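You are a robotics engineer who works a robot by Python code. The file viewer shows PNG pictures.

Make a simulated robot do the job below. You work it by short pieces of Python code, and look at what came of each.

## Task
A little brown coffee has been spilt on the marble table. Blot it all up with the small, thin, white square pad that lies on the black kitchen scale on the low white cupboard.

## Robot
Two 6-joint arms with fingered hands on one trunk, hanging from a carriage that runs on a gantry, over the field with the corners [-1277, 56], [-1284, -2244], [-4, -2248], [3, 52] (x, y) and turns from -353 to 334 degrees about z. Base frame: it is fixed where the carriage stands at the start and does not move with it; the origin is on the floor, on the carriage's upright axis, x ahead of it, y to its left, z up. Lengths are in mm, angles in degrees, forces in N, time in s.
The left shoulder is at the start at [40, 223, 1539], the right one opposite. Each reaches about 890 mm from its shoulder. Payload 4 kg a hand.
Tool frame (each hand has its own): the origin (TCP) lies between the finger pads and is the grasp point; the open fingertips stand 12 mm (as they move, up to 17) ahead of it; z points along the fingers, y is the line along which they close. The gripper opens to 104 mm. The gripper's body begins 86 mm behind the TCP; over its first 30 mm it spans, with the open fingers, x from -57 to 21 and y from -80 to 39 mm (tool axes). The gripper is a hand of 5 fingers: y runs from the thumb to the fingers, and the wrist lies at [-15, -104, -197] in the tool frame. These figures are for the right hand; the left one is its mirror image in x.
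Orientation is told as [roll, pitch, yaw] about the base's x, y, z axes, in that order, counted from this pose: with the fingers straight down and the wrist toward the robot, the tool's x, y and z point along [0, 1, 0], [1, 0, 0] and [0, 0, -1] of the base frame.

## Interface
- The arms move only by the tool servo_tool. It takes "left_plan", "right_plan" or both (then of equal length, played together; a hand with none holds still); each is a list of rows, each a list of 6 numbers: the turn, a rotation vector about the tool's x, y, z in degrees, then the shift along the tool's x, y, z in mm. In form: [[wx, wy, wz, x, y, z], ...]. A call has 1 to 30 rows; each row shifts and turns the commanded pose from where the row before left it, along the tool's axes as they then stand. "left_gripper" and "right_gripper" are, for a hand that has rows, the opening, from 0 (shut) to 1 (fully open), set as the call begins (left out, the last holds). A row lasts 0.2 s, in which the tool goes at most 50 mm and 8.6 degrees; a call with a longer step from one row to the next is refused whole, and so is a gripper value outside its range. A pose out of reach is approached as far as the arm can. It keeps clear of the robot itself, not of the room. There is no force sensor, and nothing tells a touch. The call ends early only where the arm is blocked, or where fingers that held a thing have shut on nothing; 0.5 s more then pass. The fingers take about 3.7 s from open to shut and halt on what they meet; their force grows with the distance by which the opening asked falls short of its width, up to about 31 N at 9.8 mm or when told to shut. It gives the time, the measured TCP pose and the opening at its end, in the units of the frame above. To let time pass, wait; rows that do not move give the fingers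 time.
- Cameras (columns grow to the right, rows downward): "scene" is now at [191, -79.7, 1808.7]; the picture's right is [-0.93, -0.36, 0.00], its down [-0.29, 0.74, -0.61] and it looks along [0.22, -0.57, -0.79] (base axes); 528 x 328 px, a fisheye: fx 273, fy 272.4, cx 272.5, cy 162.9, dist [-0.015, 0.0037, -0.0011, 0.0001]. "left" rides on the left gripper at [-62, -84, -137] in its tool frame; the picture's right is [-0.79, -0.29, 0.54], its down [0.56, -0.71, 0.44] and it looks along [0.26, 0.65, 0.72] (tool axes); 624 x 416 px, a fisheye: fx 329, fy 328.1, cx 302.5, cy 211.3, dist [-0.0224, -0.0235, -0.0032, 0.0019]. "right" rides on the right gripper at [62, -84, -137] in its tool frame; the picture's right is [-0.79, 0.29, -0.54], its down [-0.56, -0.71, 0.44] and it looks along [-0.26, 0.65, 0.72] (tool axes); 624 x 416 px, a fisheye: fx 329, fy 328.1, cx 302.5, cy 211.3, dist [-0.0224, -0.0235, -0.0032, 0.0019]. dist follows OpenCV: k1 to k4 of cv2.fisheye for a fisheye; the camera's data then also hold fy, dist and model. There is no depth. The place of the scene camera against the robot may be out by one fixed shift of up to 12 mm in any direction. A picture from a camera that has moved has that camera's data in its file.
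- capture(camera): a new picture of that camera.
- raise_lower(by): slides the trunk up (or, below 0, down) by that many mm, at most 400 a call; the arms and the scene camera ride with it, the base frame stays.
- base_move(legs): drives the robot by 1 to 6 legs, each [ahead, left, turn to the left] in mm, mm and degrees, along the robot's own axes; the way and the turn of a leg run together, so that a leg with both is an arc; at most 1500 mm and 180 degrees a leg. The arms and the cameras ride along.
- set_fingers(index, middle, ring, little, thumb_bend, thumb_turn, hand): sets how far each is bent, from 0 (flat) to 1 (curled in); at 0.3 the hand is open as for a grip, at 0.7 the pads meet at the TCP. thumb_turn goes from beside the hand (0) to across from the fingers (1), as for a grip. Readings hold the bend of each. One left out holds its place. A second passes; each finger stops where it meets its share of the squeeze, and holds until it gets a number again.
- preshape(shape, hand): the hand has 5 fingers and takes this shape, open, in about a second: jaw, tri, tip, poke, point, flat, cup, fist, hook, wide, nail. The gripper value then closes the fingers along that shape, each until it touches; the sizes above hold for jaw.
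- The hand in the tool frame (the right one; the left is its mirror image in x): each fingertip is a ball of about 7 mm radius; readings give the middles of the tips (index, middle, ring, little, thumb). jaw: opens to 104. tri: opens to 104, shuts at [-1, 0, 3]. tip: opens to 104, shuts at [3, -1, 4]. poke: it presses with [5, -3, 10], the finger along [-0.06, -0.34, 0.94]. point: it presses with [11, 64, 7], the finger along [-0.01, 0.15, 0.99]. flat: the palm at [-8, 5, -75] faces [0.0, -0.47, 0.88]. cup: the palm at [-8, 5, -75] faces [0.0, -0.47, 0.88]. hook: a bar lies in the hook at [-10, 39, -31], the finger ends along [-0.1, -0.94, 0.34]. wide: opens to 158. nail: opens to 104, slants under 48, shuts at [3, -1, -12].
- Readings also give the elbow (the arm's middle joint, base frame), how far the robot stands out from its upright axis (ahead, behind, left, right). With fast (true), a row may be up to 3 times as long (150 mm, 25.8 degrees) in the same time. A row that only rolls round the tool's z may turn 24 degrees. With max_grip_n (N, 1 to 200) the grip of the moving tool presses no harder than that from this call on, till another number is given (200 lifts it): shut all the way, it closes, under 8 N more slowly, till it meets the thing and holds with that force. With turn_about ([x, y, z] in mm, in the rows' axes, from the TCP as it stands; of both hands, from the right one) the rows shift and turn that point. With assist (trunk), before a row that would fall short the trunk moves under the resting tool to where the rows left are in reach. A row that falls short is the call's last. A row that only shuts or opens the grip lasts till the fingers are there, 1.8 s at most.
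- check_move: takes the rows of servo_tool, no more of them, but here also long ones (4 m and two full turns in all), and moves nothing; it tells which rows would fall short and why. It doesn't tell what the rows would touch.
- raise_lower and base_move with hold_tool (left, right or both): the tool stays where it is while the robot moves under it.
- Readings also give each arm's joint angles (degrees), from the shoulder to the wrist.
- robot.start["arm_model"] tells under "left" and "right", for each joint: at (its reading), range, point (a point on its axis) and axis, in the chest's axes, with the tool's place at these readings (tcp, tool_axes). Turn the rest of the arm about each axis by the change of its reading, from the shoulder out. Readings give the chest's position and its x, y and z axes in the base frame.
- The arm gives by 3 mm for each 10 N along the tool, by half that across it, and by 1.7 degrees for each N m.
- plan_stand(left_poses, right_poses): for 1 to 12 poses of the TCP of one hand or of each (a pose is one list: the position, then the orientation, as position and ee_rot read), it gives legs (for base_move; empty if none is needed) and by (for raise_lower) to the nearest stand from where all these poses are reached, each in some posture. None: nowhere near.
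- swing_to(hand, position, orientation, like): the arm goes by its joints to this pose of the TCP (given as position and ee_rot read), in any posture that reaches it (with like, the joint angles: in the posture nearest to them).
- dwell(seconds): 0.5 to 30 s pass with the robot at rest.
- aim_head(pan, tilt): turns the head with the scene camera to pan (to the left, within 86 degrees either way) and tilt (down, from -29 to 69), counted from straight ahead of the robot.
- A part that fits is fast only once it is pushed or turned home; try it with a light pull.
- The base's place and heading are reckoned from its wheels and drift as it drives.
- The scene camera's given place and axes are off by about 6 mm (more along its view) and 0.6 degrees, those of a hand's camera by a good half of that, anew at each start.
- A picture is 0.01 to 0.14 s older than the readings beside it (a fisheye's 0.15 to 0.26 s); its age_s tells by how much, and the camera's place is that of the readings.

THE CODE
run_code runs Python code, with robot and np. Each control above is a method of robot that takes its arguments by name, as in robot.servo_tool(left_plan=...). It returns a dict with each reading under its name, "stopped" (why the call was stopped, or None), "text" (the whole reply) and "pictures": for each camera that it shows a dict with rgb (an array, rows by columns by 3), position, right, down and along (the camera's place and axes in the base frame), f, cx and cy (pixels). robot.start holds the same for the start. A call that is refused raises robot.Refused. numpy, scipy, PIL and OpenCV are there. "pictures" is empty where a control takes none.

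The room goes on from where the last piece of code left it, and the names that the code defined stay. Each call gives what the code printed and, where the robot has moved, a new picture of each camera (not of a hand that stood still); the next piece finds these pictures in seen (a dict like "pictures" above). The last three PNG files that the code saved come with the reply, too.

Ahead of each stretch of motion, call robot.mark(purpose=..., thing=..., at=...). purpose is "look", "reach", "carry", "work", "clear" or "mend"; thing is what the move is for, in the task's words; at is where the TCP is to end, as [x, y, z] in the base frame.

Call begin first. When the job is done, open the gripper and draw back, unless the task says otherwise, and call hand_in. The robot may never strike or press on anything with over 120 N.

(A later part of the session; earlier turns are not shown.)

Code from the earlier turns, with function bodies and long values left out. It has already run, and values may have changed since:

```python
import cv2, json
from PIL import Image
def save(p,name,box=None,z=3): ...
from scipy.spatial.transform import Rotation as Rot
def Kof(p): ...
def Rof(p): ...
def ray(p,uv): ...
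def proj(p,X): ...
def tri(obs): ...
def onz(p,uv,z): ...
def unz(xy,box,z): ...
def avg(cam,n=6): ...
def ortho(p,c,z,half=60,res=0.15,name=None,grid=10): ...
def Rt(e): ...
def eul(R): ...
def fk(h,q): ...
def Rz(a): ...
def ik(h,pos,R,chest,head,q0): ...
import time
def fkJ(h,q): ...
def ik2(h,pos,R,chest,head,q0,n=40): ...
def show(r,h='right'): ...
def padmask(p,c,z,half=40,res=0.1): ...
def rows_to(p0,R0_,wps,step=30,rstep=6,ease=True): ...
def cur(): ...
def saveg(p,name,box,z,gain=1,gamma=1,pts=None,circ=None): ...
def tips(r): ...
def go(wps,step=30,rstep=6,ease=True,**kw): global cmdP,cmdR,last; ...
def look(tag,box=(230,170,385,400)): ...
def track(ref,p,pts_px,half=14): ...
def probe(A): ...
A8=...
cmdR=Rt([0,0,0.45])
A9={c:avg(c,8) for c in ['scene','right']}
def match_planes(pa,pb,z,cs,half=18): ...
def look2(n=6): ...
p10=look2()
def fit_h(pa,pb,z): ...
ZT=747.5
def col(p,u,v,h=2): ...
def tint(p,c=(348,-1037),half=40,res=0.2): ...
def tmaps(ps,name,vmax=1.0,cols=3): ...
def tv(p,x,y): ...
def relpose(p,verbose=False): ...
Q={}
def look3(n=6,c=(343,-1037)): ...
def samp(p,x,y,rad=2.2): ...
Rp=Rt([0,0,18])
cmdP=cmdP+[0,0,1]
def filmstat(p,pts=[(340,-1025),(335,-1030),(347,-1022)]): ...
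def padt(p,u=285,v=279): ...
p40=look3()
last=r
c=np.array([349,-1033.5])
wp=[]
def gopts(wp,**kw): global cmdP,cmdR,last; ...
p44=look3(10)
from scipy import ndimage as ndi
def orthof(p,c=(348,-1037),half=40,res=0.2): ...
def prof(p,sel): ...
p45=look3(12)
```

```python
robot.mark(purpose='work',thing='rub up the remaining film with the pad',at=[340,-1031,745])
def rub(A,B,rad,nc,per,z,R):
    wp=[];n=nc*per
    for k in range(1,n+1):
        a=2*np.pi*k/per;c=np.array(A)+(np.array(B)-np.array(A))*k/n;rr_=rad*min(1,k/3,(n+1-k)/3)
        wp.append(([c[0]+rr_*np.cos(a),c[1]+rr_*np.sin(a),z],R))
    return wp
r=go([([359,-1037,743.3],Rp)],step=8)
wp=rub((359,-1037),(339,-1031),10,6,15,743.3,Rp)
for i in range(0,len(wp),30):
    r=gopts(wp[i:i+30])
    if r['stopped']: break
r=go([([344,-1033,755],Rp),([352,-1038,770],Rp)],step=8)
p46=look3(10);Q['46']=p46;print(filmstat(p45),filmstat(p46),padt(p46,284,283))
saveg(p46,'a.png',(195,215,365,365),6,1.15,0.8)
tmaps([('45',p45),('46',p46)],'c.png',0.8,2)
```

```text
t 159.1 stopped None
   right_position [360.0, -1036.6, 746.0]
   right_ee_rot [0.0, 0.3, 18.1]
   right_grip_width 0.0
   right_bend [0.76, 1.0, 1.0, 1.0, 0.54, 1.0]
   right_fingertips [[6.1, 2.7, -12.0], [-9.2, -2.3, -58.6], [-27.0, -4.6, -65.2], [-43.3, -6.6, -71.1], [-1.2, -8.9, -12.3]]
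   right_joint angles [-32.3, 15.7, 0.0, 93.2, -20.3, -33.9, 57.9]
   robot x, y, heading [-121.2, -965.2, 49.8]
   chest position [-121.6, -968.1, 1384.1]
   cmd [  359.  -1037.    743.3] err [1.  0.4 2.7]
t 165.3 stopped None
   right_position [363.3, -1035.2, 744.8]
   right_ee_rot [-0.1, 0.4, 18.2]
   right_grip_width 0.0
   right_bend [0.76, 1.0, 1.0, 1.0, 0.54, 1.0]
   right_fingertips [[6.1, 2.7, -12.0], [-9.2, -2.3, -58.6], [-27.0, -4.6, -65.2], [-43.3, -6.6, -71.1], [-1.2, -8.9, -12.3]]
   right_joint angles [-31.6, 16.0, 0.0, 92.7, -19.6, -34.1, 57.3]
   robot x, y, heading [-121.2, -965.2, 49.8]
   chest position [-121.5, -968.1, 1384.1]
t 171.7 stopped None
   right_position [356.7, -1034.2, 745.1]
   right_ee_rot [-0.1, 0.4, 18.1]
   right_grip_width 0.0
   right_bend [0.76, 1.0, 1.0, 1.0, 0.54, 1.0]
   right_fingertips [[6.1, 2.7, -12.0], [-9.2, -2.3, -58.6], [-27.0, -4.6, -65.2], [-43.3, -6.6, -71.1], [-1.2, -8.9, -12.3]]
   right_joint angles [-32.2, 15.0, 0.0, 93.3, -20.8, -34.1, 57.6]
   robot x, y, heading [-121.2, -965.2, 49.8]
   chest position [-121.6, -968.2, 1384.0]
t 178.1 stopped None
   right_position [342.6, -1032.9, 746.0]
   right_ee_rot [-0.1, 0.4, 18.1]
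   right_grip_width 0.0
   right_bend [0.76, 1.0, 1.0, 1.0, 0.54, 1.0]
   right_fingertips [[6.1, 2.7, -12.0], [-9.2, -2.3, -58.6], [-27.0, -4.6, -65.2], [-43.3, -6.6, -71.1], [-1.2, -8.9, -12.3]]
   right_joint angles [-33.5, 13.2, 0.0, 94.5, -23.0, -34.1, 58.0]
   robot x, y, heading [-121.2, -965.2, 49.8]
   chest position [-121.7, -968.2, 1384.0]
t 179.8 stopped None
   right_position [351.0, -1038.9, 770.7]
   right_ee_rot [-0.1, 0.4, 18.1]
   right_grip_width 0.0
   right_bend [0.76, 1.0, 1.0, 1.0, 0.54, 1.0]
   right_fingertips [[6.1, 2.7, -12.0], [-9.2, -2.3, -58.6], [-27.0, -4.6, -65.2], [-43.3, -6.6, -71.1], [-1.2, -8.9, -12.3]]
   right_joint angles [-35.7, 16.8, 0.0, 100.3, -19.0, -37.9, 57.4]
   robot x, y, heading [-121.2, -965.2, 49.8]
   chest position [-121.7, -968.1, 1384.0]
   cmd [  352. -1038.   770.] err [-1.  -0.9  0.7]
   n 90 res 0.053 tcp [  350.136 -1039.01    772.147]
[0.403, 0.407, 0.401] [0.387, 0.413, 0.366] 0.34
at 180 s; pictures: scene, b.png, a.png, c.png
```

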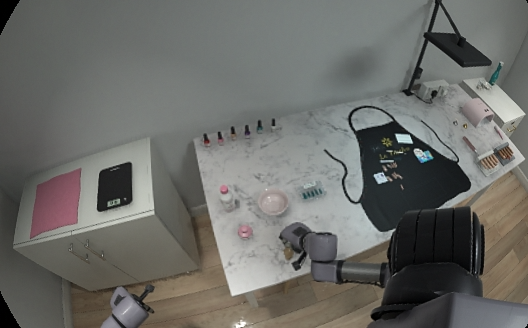

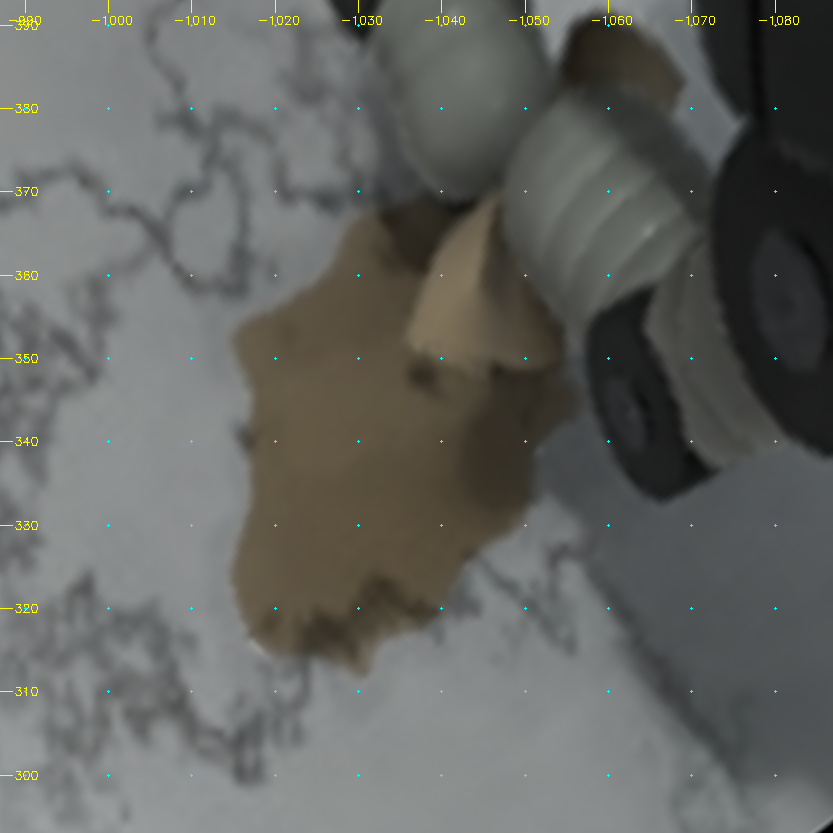

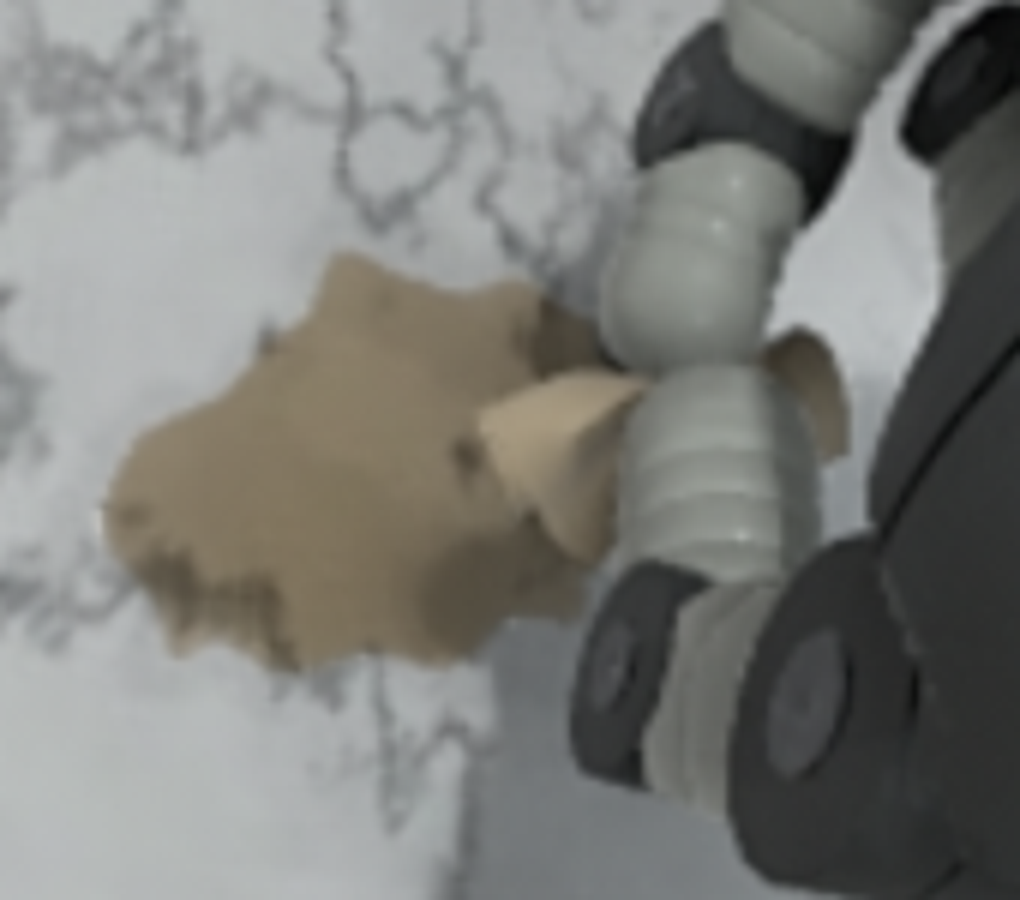

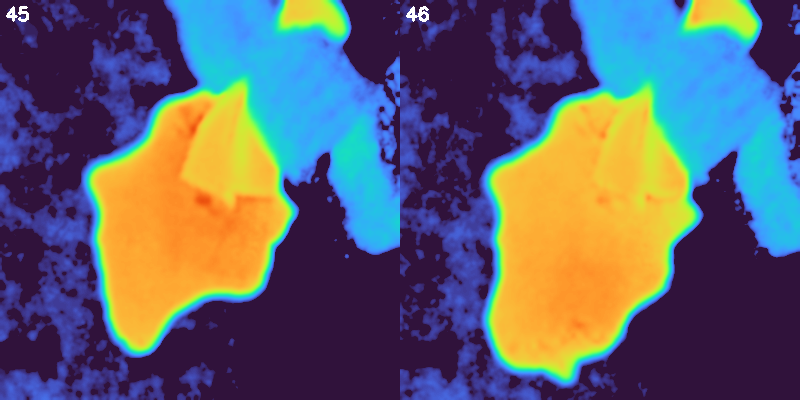

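```python
robot.mark(purpose='mend',thing='let the pad soak unpressed in the remaining film',at=[343,-1033,746])
r=go([([343,-1033,745.5],Rp)],step=8)
r=robot.servo_tool(right_plan=[[0]*6]*3,right_gripper=0.2);last=r;show(r)
pts=[(341,-1021),(351,-1020),(323,-1020),(331,-1020)]
t0=time.time()
p47=relpose(avg('right',20));print(last['time_s'],filmstat(p47,pts),padt(p47,284,283))
saveg(p47,'c.png',(215,215,365,365),7,1.15,0.8)
t1=time.time()
r=robot.dwell(seconds=30);last=r
t2=time.time()
p48=look3(20);print(last['time_s'],filmstat(p48,pts),padt(p48,284,283))
saveg(p48,'a.png',(215,215,365,365),7,1.15,0.8)
print(t1-t0, t2-t1)
```

```text
t 181.4 stopped None
   right_position [343.3, -1034.3, 744.9]
   right_ee_rot [-0.1, 0.4, 18.1]
   right_grip_width 0.0
   right_bend [0.76, 1.0, 1.0, 1.0, 0.54, 1.0]
   right_fingertips [[6.1, 2.7, -12.0], [-9.2, -2.3, -58.6], [-27.0, -4.6, -65.2], [-43.3, -6.6, -71.1], [-1.2, -8.9, -12.3]]
   right_joint angles [-33.6, 13.8, 0.0, 94.5, -22.6, -34.0, 58.2]
   robot x, y, heading [-121.2, -965.2, 49.8]
   chest position [-121.7, -968.1, 1384.1]
   cmd [  343.  -1033.    745.5] err [ 0.3 -1.3 -0.6]
t 182.7 stopped None
   right_position [343.1, -1034.4, 744.8]
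   right_ee_rot [-0.1, 0.4, 18.1]
   right_grip_width 19.8
   right_bend [0.72, 0.93, 0.95, 0.96, 0.5, 1.0]
   right_fingertips [[6.9, 17.1, -11.7], [-9.7, -4.1, -47.7], [-25.8, -7.0, -54.7], [-42.3, -10.0, -61.6], [0.7, -19.4, -12.7]]
   right_joint angles [-33.6, 13.7, 0.0, 94.5, -22.6, -34.0, 58.2]
   robot x, y, heading [-121.2, -965.2, 49.8]
   chest position [-121.7, -968.1, 1384.0]
182.7 [0.311, 0.37, 0.108, 0.19] 0.33
   n 87 res 0.062 tcp [  342.16  -1034.916   745.608]
212.7 [0.18, 0.23, 0.006, 0.009] 0.33
9.496344566345215 52.21544623374939
at 213 s; pictures: scene, right, c.png, b.png, a.png
```

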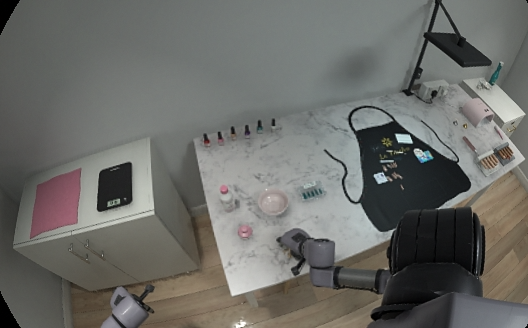

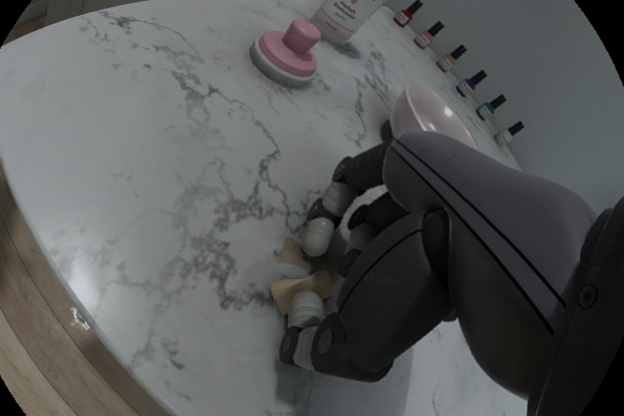

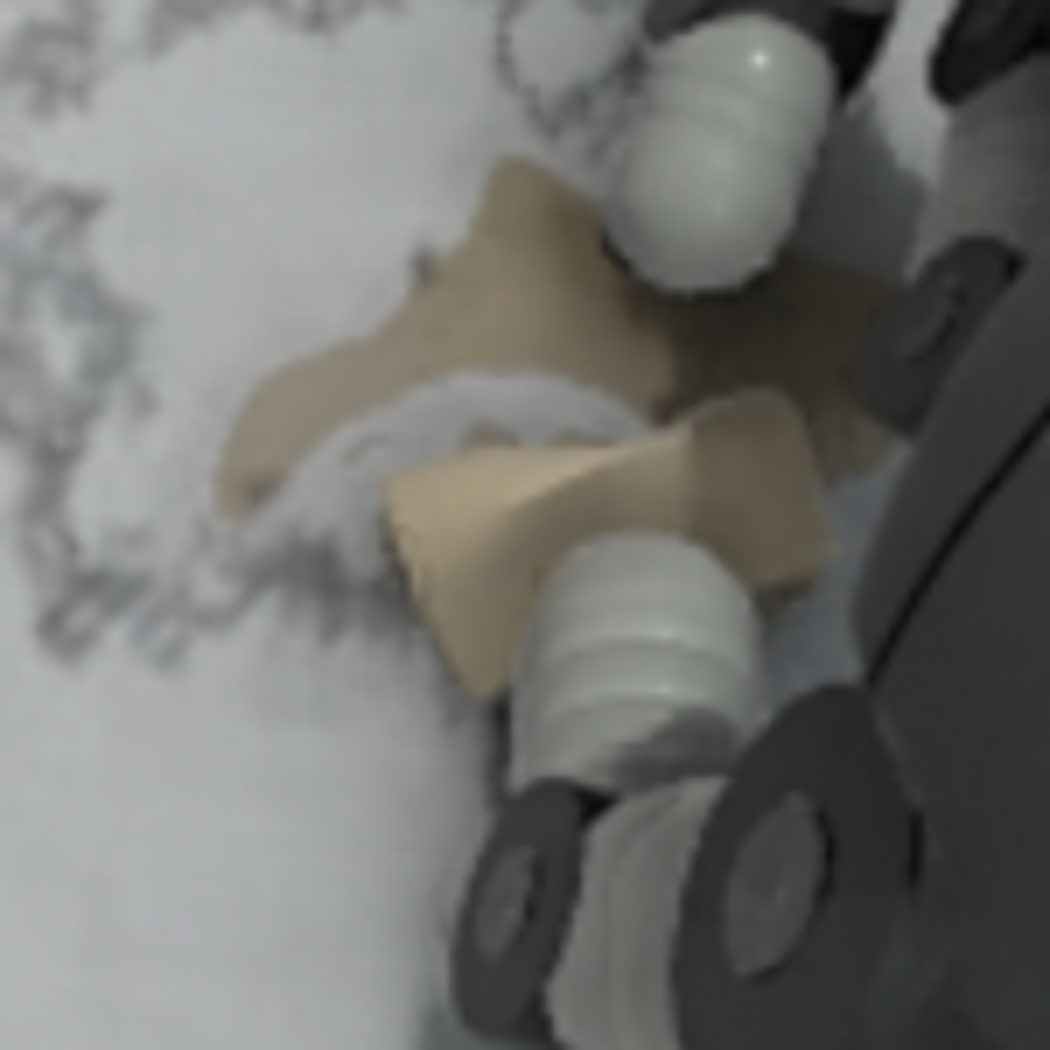

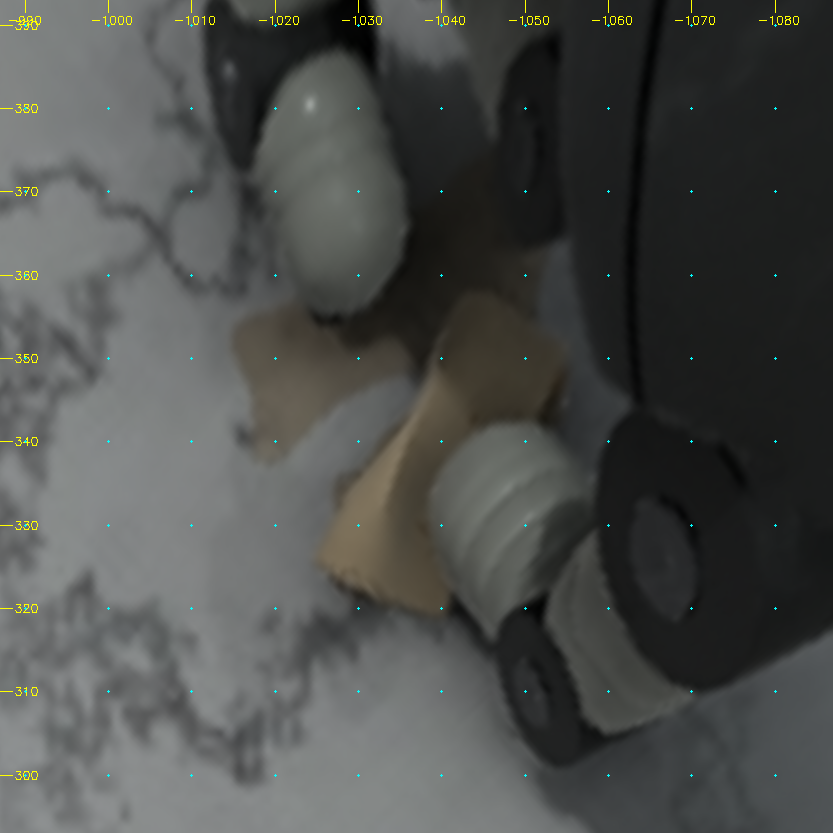

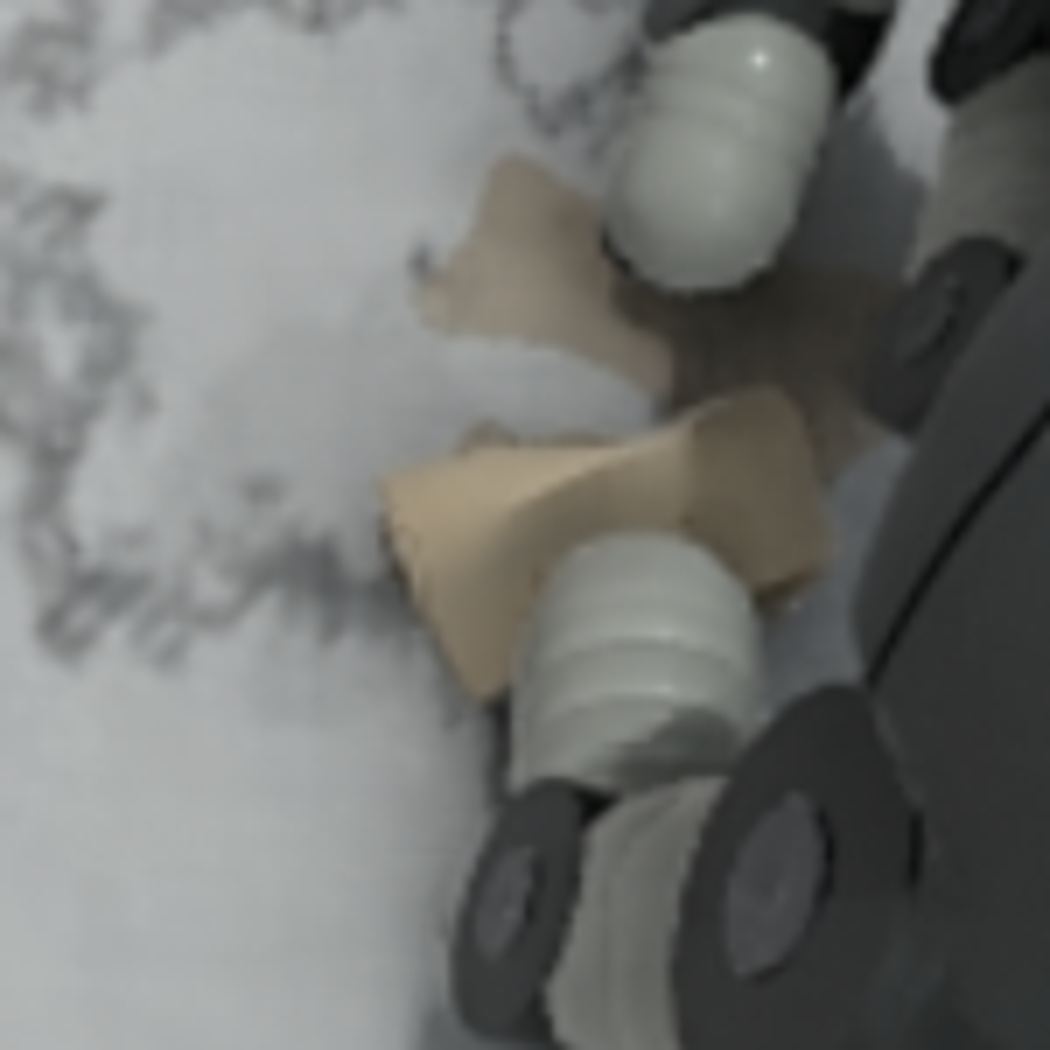

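```python
r=robot.dwell(seconds=30);last=r
p49=look3(20);print(last['time_s'],filmstat(p49,pts),padt(p49,284,283))
saveg(p49,'a.png',(215,215,365,365),7,1.15,0.8)
tmaps([('47',p47),('48',p48),('49',p49)],'c.png',0.8,3)
```

```text
n 87 res 0.065 tcp [  342.164 -1034.911   745.595]
242.7 [0.146, 0.229, 0.005, 0.008] 0.328
at 243 s; pictures: scene, b.png, a.png, c.png
```

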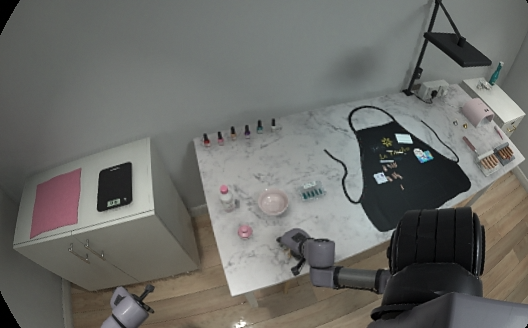

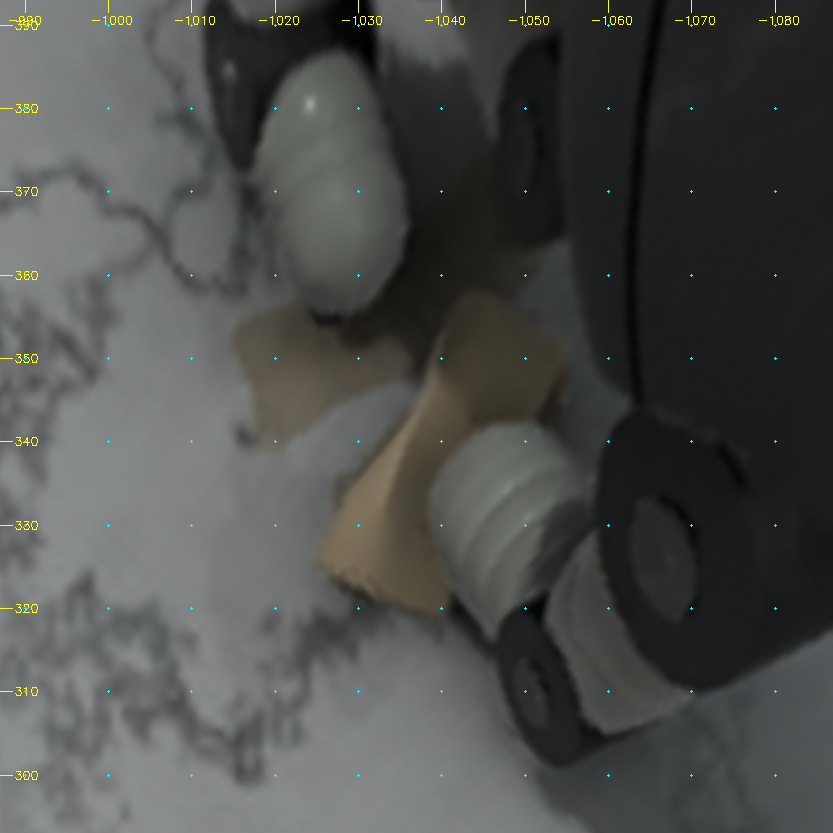

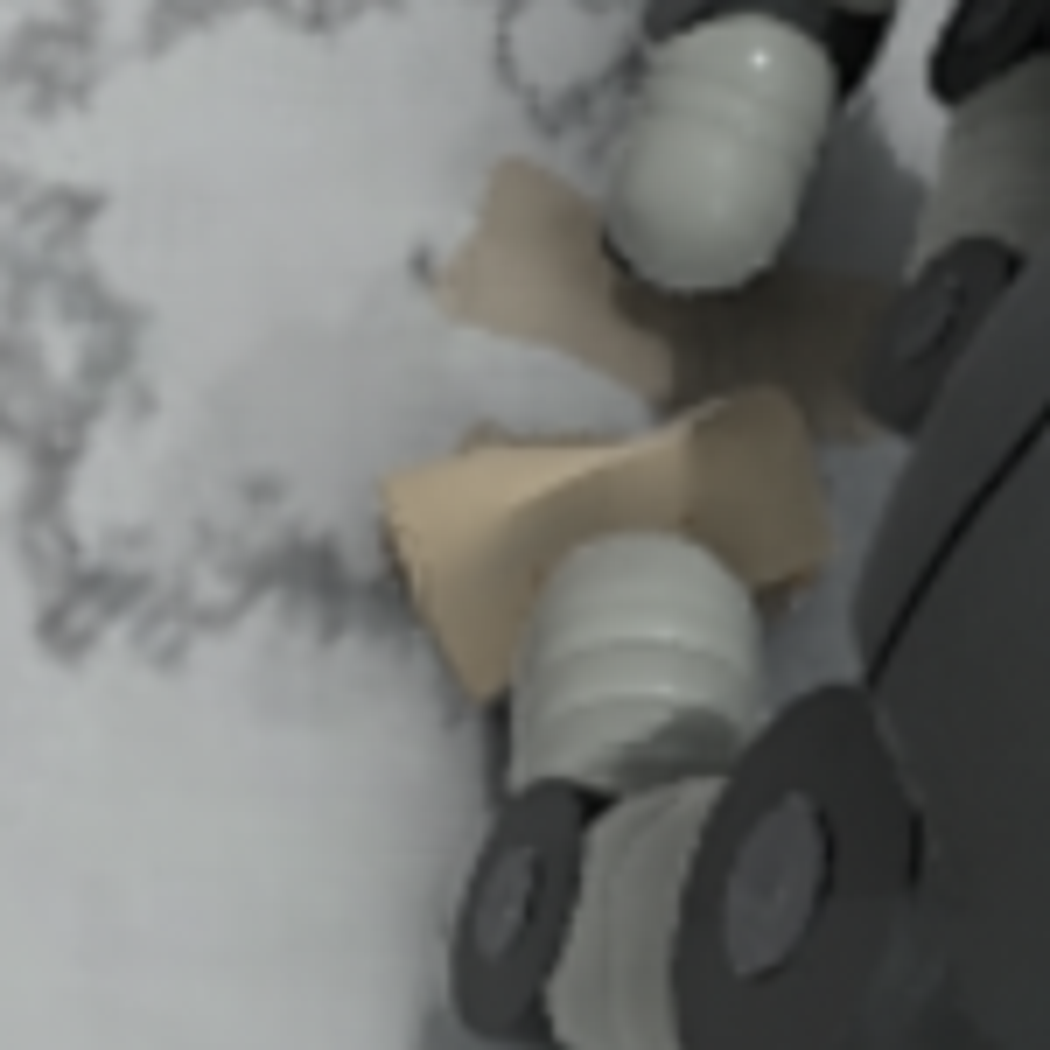

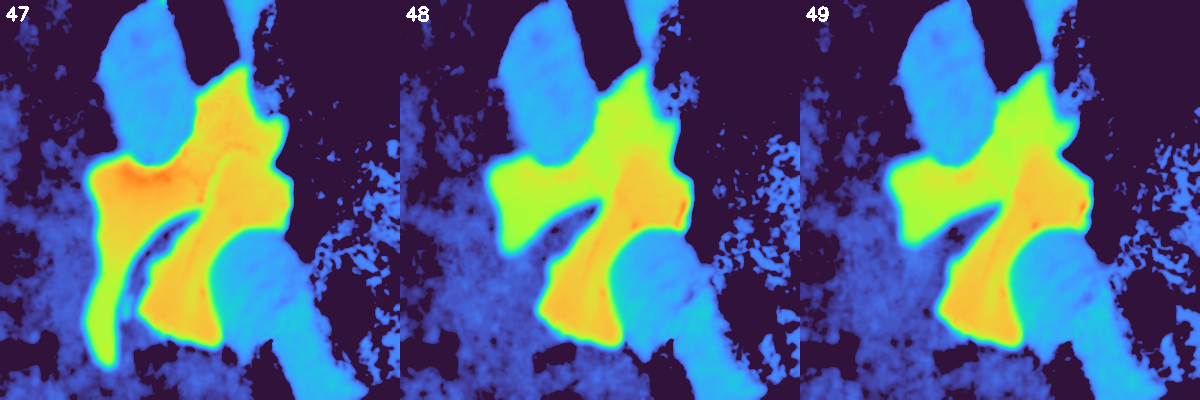

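```python
robot.mark(purpose='work',thing='lift the pad off the blotted coffee',at=[356,-1042,790])
r=robot.servo_tool(right_plan=[[0,0,0,0,0,1.5]]+[[0]*6]*6,right_gripper=0.0,max_grip_n=3);last=r;show(r);cmdP=cmdP+[0,0,-1.5]
p50=relpose(avg('right',4));saveg(p50,'c.png',(215,215,365,365),7,1.15,0.8)
r=go([([344,-1033.5,757],Rp),([356,-1042,790],Rp)],step=7)
p51=look3(10);Q['51']=p51;print(filmstat(p46),filmstat(p51),padt(p51,284,283))
saveg(p51,'a.png',(175,215,365,365),6,1.15,0.8)
```

```text
t 244.6 stopped None
   right_position [343.6, -1034.8, 745.9]
   right_ee_rot [-0.1, 0.4, 18.1]
   right_grip_width 0.2
   right_bend [0.76, 0.96, 0.98, 0.99, 0.53, 1.0]
   right_fingertips [[6.0, 3.3, -11.2], [-10.2, -3.7, -52.2], [-26.0, -7.0, -59.5], [-41.4, -9.3, -65.1], [0.2, -9.7, -12.6]]
   right_joint angles [-33.5, 13.7, 0.0, 94.2, -22.7, -33.8, 58.3]
   robot x, y, heading [-121.2, -965.2, 49.8]
   chest position [-121.6, -968.1, 1384.0]
t 246.9 stopped None
   right_position [356.4, -1043.2, 791.8]
   right_ee_rot [-0.1, 0.4, 18.1]
   right_grip_width 0.2
   right_bend [0.76, 0.97, 0.99, 1.0, 0.53, 1.0]
   right_fingertips [[6.0, 3.3, -11.2], [-9.5, -3.7, -52.6], [-27.6, -5.9, -60.2], [-42.1, -9.4, -66.6], [0.2, -9.7, -12.6]]
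   right_joint angles [-37.6, 19.4, 0.0, 104.6, -16.9, -40.6, 57.9]
   robot x, y, heading [-121.2, -965.2, 49.8]
   chest position [-121.7, -968.1, 1384.0]
   cmd [  356. -1042.   790.] err [ 0.4 -1.2  1.8]
   n 95 res 0.046 tcp [  355.123 -1044.217   791.31 ]
[0.387, 0.413, 0.366] [0.398, 0.428, 0.375] 0.359
at 247 s; pictures: scene, right, c.png, b.png, a.png
```

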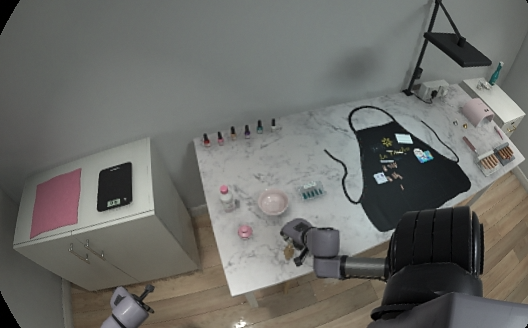

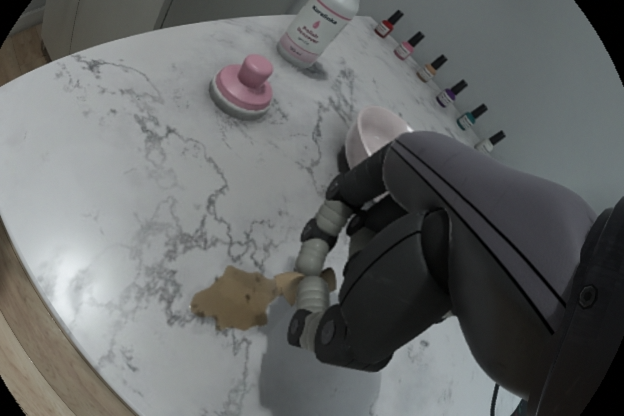

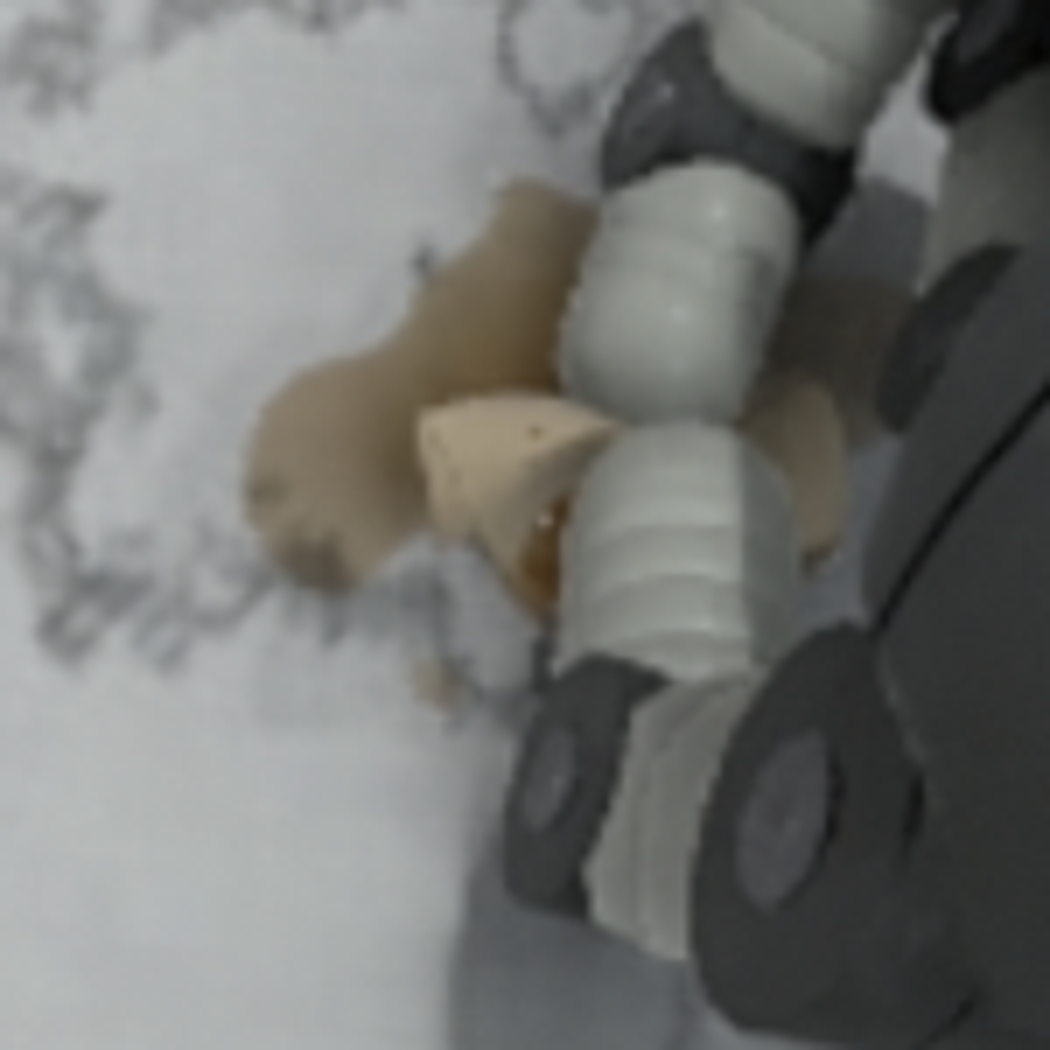

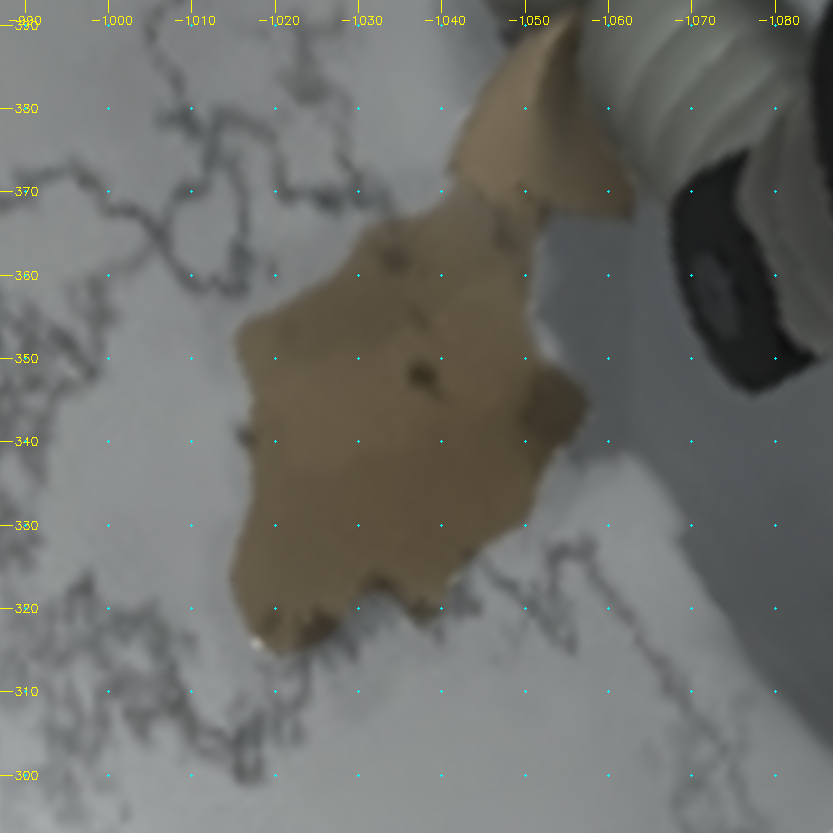

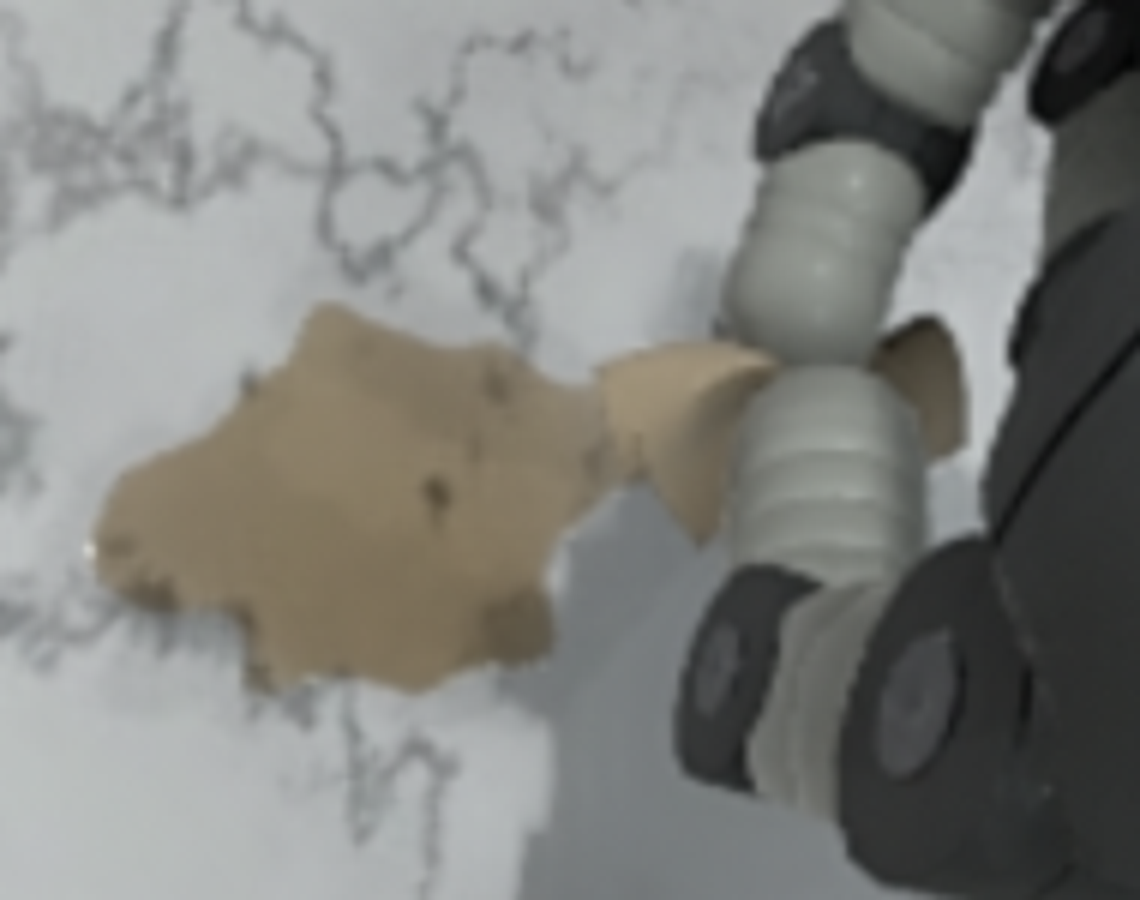

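```python
saveg(p47,'a.png',(262,255,342,325),8,1.3,0.8);saveg(p48,'b.png',(262,255,342,325),8,1.3,0.8)
Image.fromarray(np.hstack([np.array(Image.open('a.png')),np.array(Image.open('b.png'))])).save('d.png')
robot.mark(purpose='mend',thing='lay the pad back on the film to blot it unsqueezed',at=[347,-1032,748])
r=go([([347,-1031.5,756],Rp),([347,-1031.5,747.3],Rp)],step=7)
r=robot.servo_tool(right_plan=[[0]*6]*3,right_gripper=0.16);last=r;show(r)
p52=relpose(avg('right',6),True)
r=robot.dwell(seconds=4);last=r
p53=relpose(avg('right',6))
r=robot.dwell(seconds=10);last=r
p54=look3(10)
saveg(p54,'a.png',(215,215,365,365),7,1.15,0.8)
tmaps([('52',p52),('53',p53),('54',p54)],'c.png',0.8,3)
for p in (p52,p53,p54): print(filmstat(p,pts))
```

```text
t 248.9 stopped None
   right_position [349.5, -1032.4, 749.8]
   right_ee_rot [-0.1, 0.4, 18.2]
   right_grip_width 0.2
   right_bend [0.76, 0.97, 0.99, 1.0, 0.53, 1.0]
   right_fingertips [[6.0, 3.3, -11.2], [-9.5, -3.7, -52.6], [-27.6, -5.9, -60.2], [-42.1, -9.4, -66.6], [0.2, -9.7, -12.6]]
   right_joint angles [-33.1, 14.2, 0.0, 95.0, -21.5, -35.0, 57.3]
   robot x, y, heading [-121.2, -965.2, 49.8]
   chest position [-121.7, -968.1, 1384.0]
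   cmd [  347.  -1031.5   747.3] err [ 2.5 -0.9  2.5]
t 250.3 stopped None
   right_position [349.1, -1032.6, 749.6]
   right_ee_rot [-0.1, 0.4, 18.1]
   right_grip_width 15.8
   right_bend [0.72, 0.93, 0.95, 0.96, 0.5, 1.0]
   right_fingertips [[6.6, 15.0, -11.9], [-10.0, -3.7, -47.2], [-25.2, -6.3, -54.1], [-42.7, -10.3, -62.2], [0.2, -17.1, -13.6]]
   right_joint angles [-33.1, 14.2, 0.0, 95.0, -21.5, -34.9, 57.4]
   robot x, y, heading [-121.2, -965.2, 49.8]
   chest position [-121.7, -968.1, 1384.0]
   n 85 res 0.053 tcp [  347.327 -1032.316   749.186]
   n 84 res 0.057 tcp [  347.309 -1032.311   749.184]
[0.324, 0.406, 0.396, 0.407]
[0.324, 0.408, 0.397, 0.409]
[0.323, 0.405, 0.395, 0.404]
at 264 s; pictures: scene, right, b.png, a.png, c.png
```

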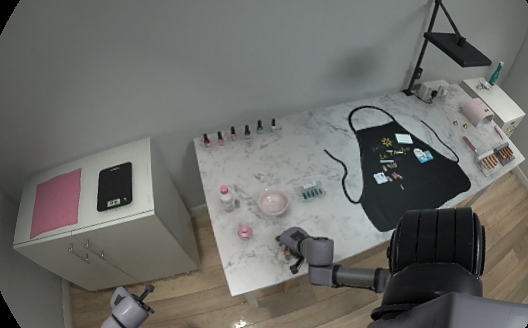

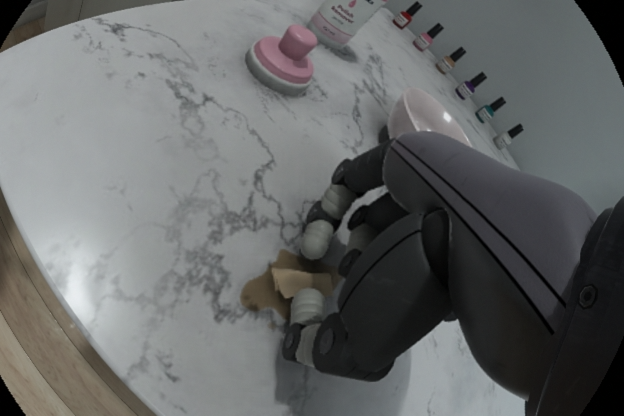

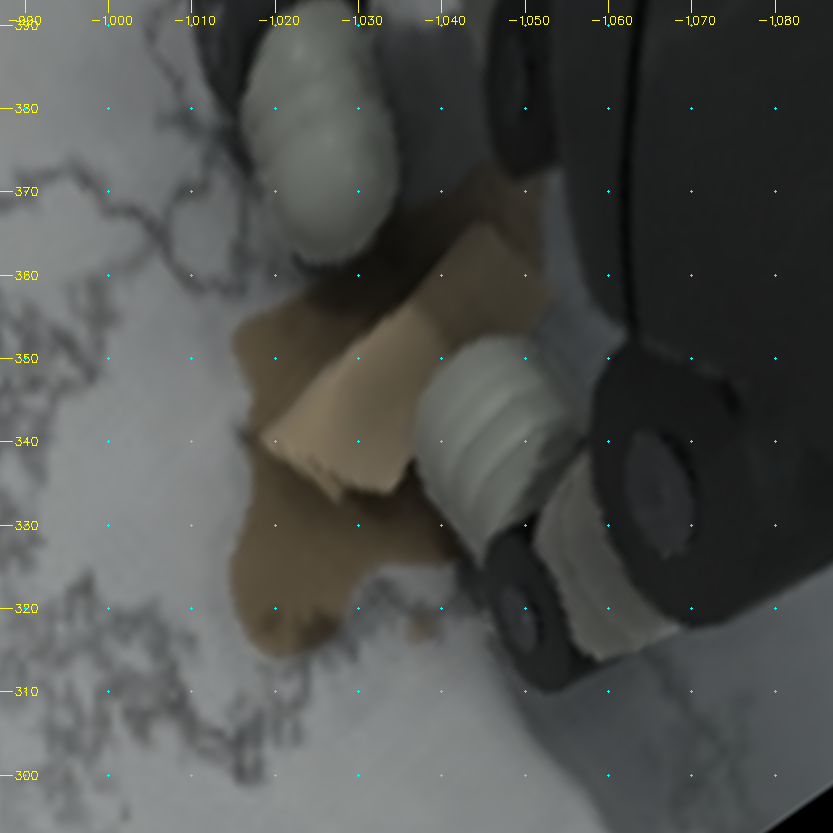

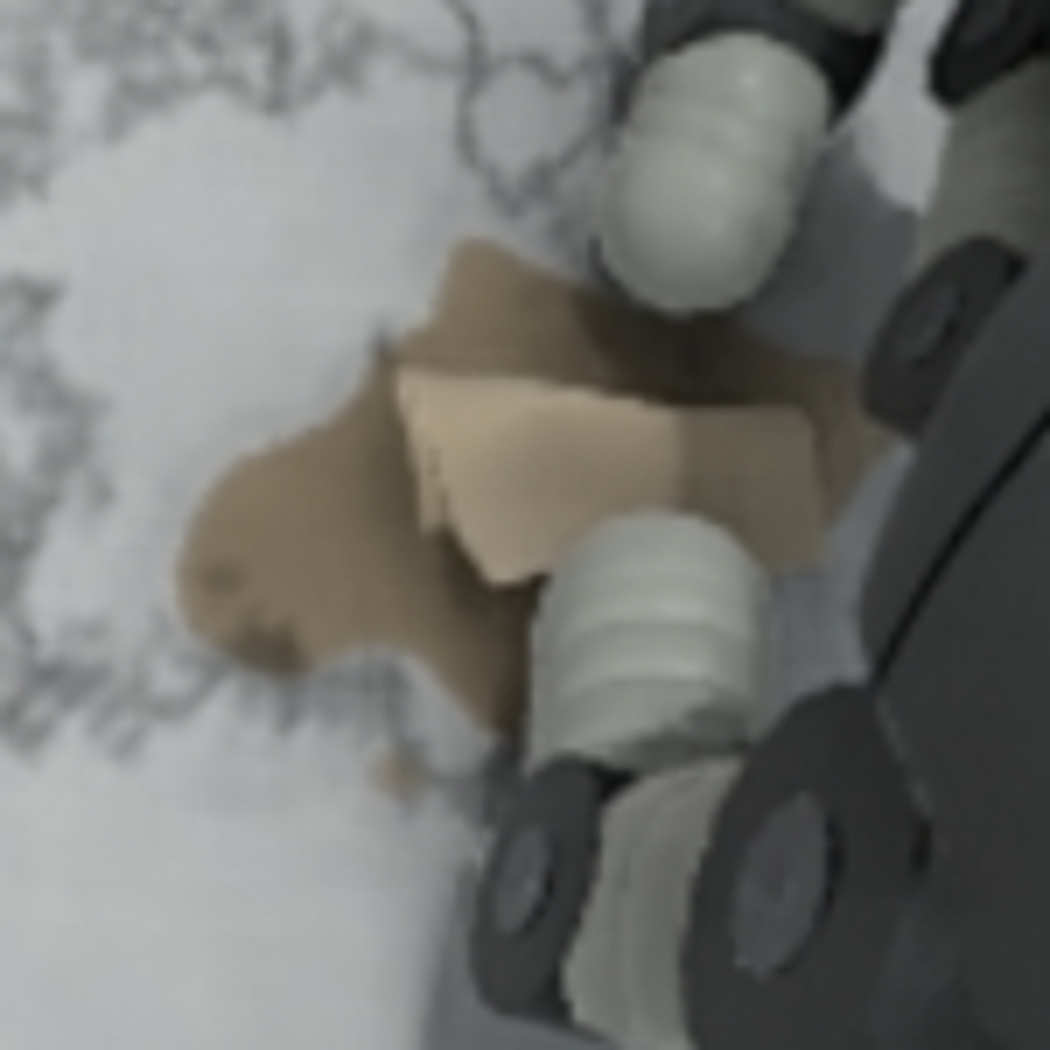

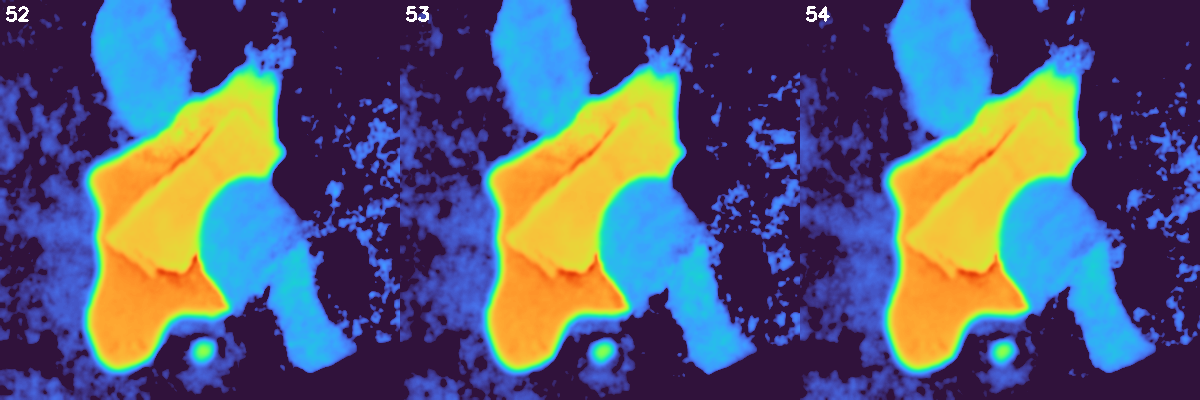

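```python
r=robot.servo_tool(right_plan=[[0]*6]*3,right_gripper=0.42);last=r;show(r)
p55=relpose(avg('right',6),True)
r=robot.dwell(seconds=5);last=r
p56=look3(10)
saveg(p56,'a.png',(215,215,365,365),7,1.15,0.8)
tmaps([('54',p54),('55',p55),('56',p56)],'c.png',0.8,3)
for p in (p54,p55,p56): print(filmstat(p,pts))
```

```text
t 265.7 stopped None
   right_position [349.1, -1032.6, 749.6]
   right_ee_rot [-0.1, 0.4, 18.1]
   right_grip_width 42.1
   right_bend [0.63, 0.93, 0.95, 0.96, 0.41, 1.0]
   right_fingertips [[7.7, 28.2, -11.8], [-10.0, -3.7, -47.2], [-25.2, -6.3, -54.1], [-42.7, -10.3, -62.2], [-0.1, -30.0, -12.4]]
   right_joint angles [-33.1, 14.2, 0.0, 95.0, -21.5, -34.9, 57.4]
   robot x, y, heading [-121.2, -965.2, 49.8]
   chest position [-121.7, -968.1, 1384.0]
   n 85 res 0.053 tcp [  347.32  -1032.293   749.178]
   n 85 res 0.053 tcp [  347.32  -1032.301   749.187]
[0.323, 0.405, 0.395, 0.404]
[0.328, 0.414, 0.402, 0.41]
[0.325, 0.412, 0.396, 0.407]
at 271 s; pictures: scene, right, b.png, a.png, c.png
```

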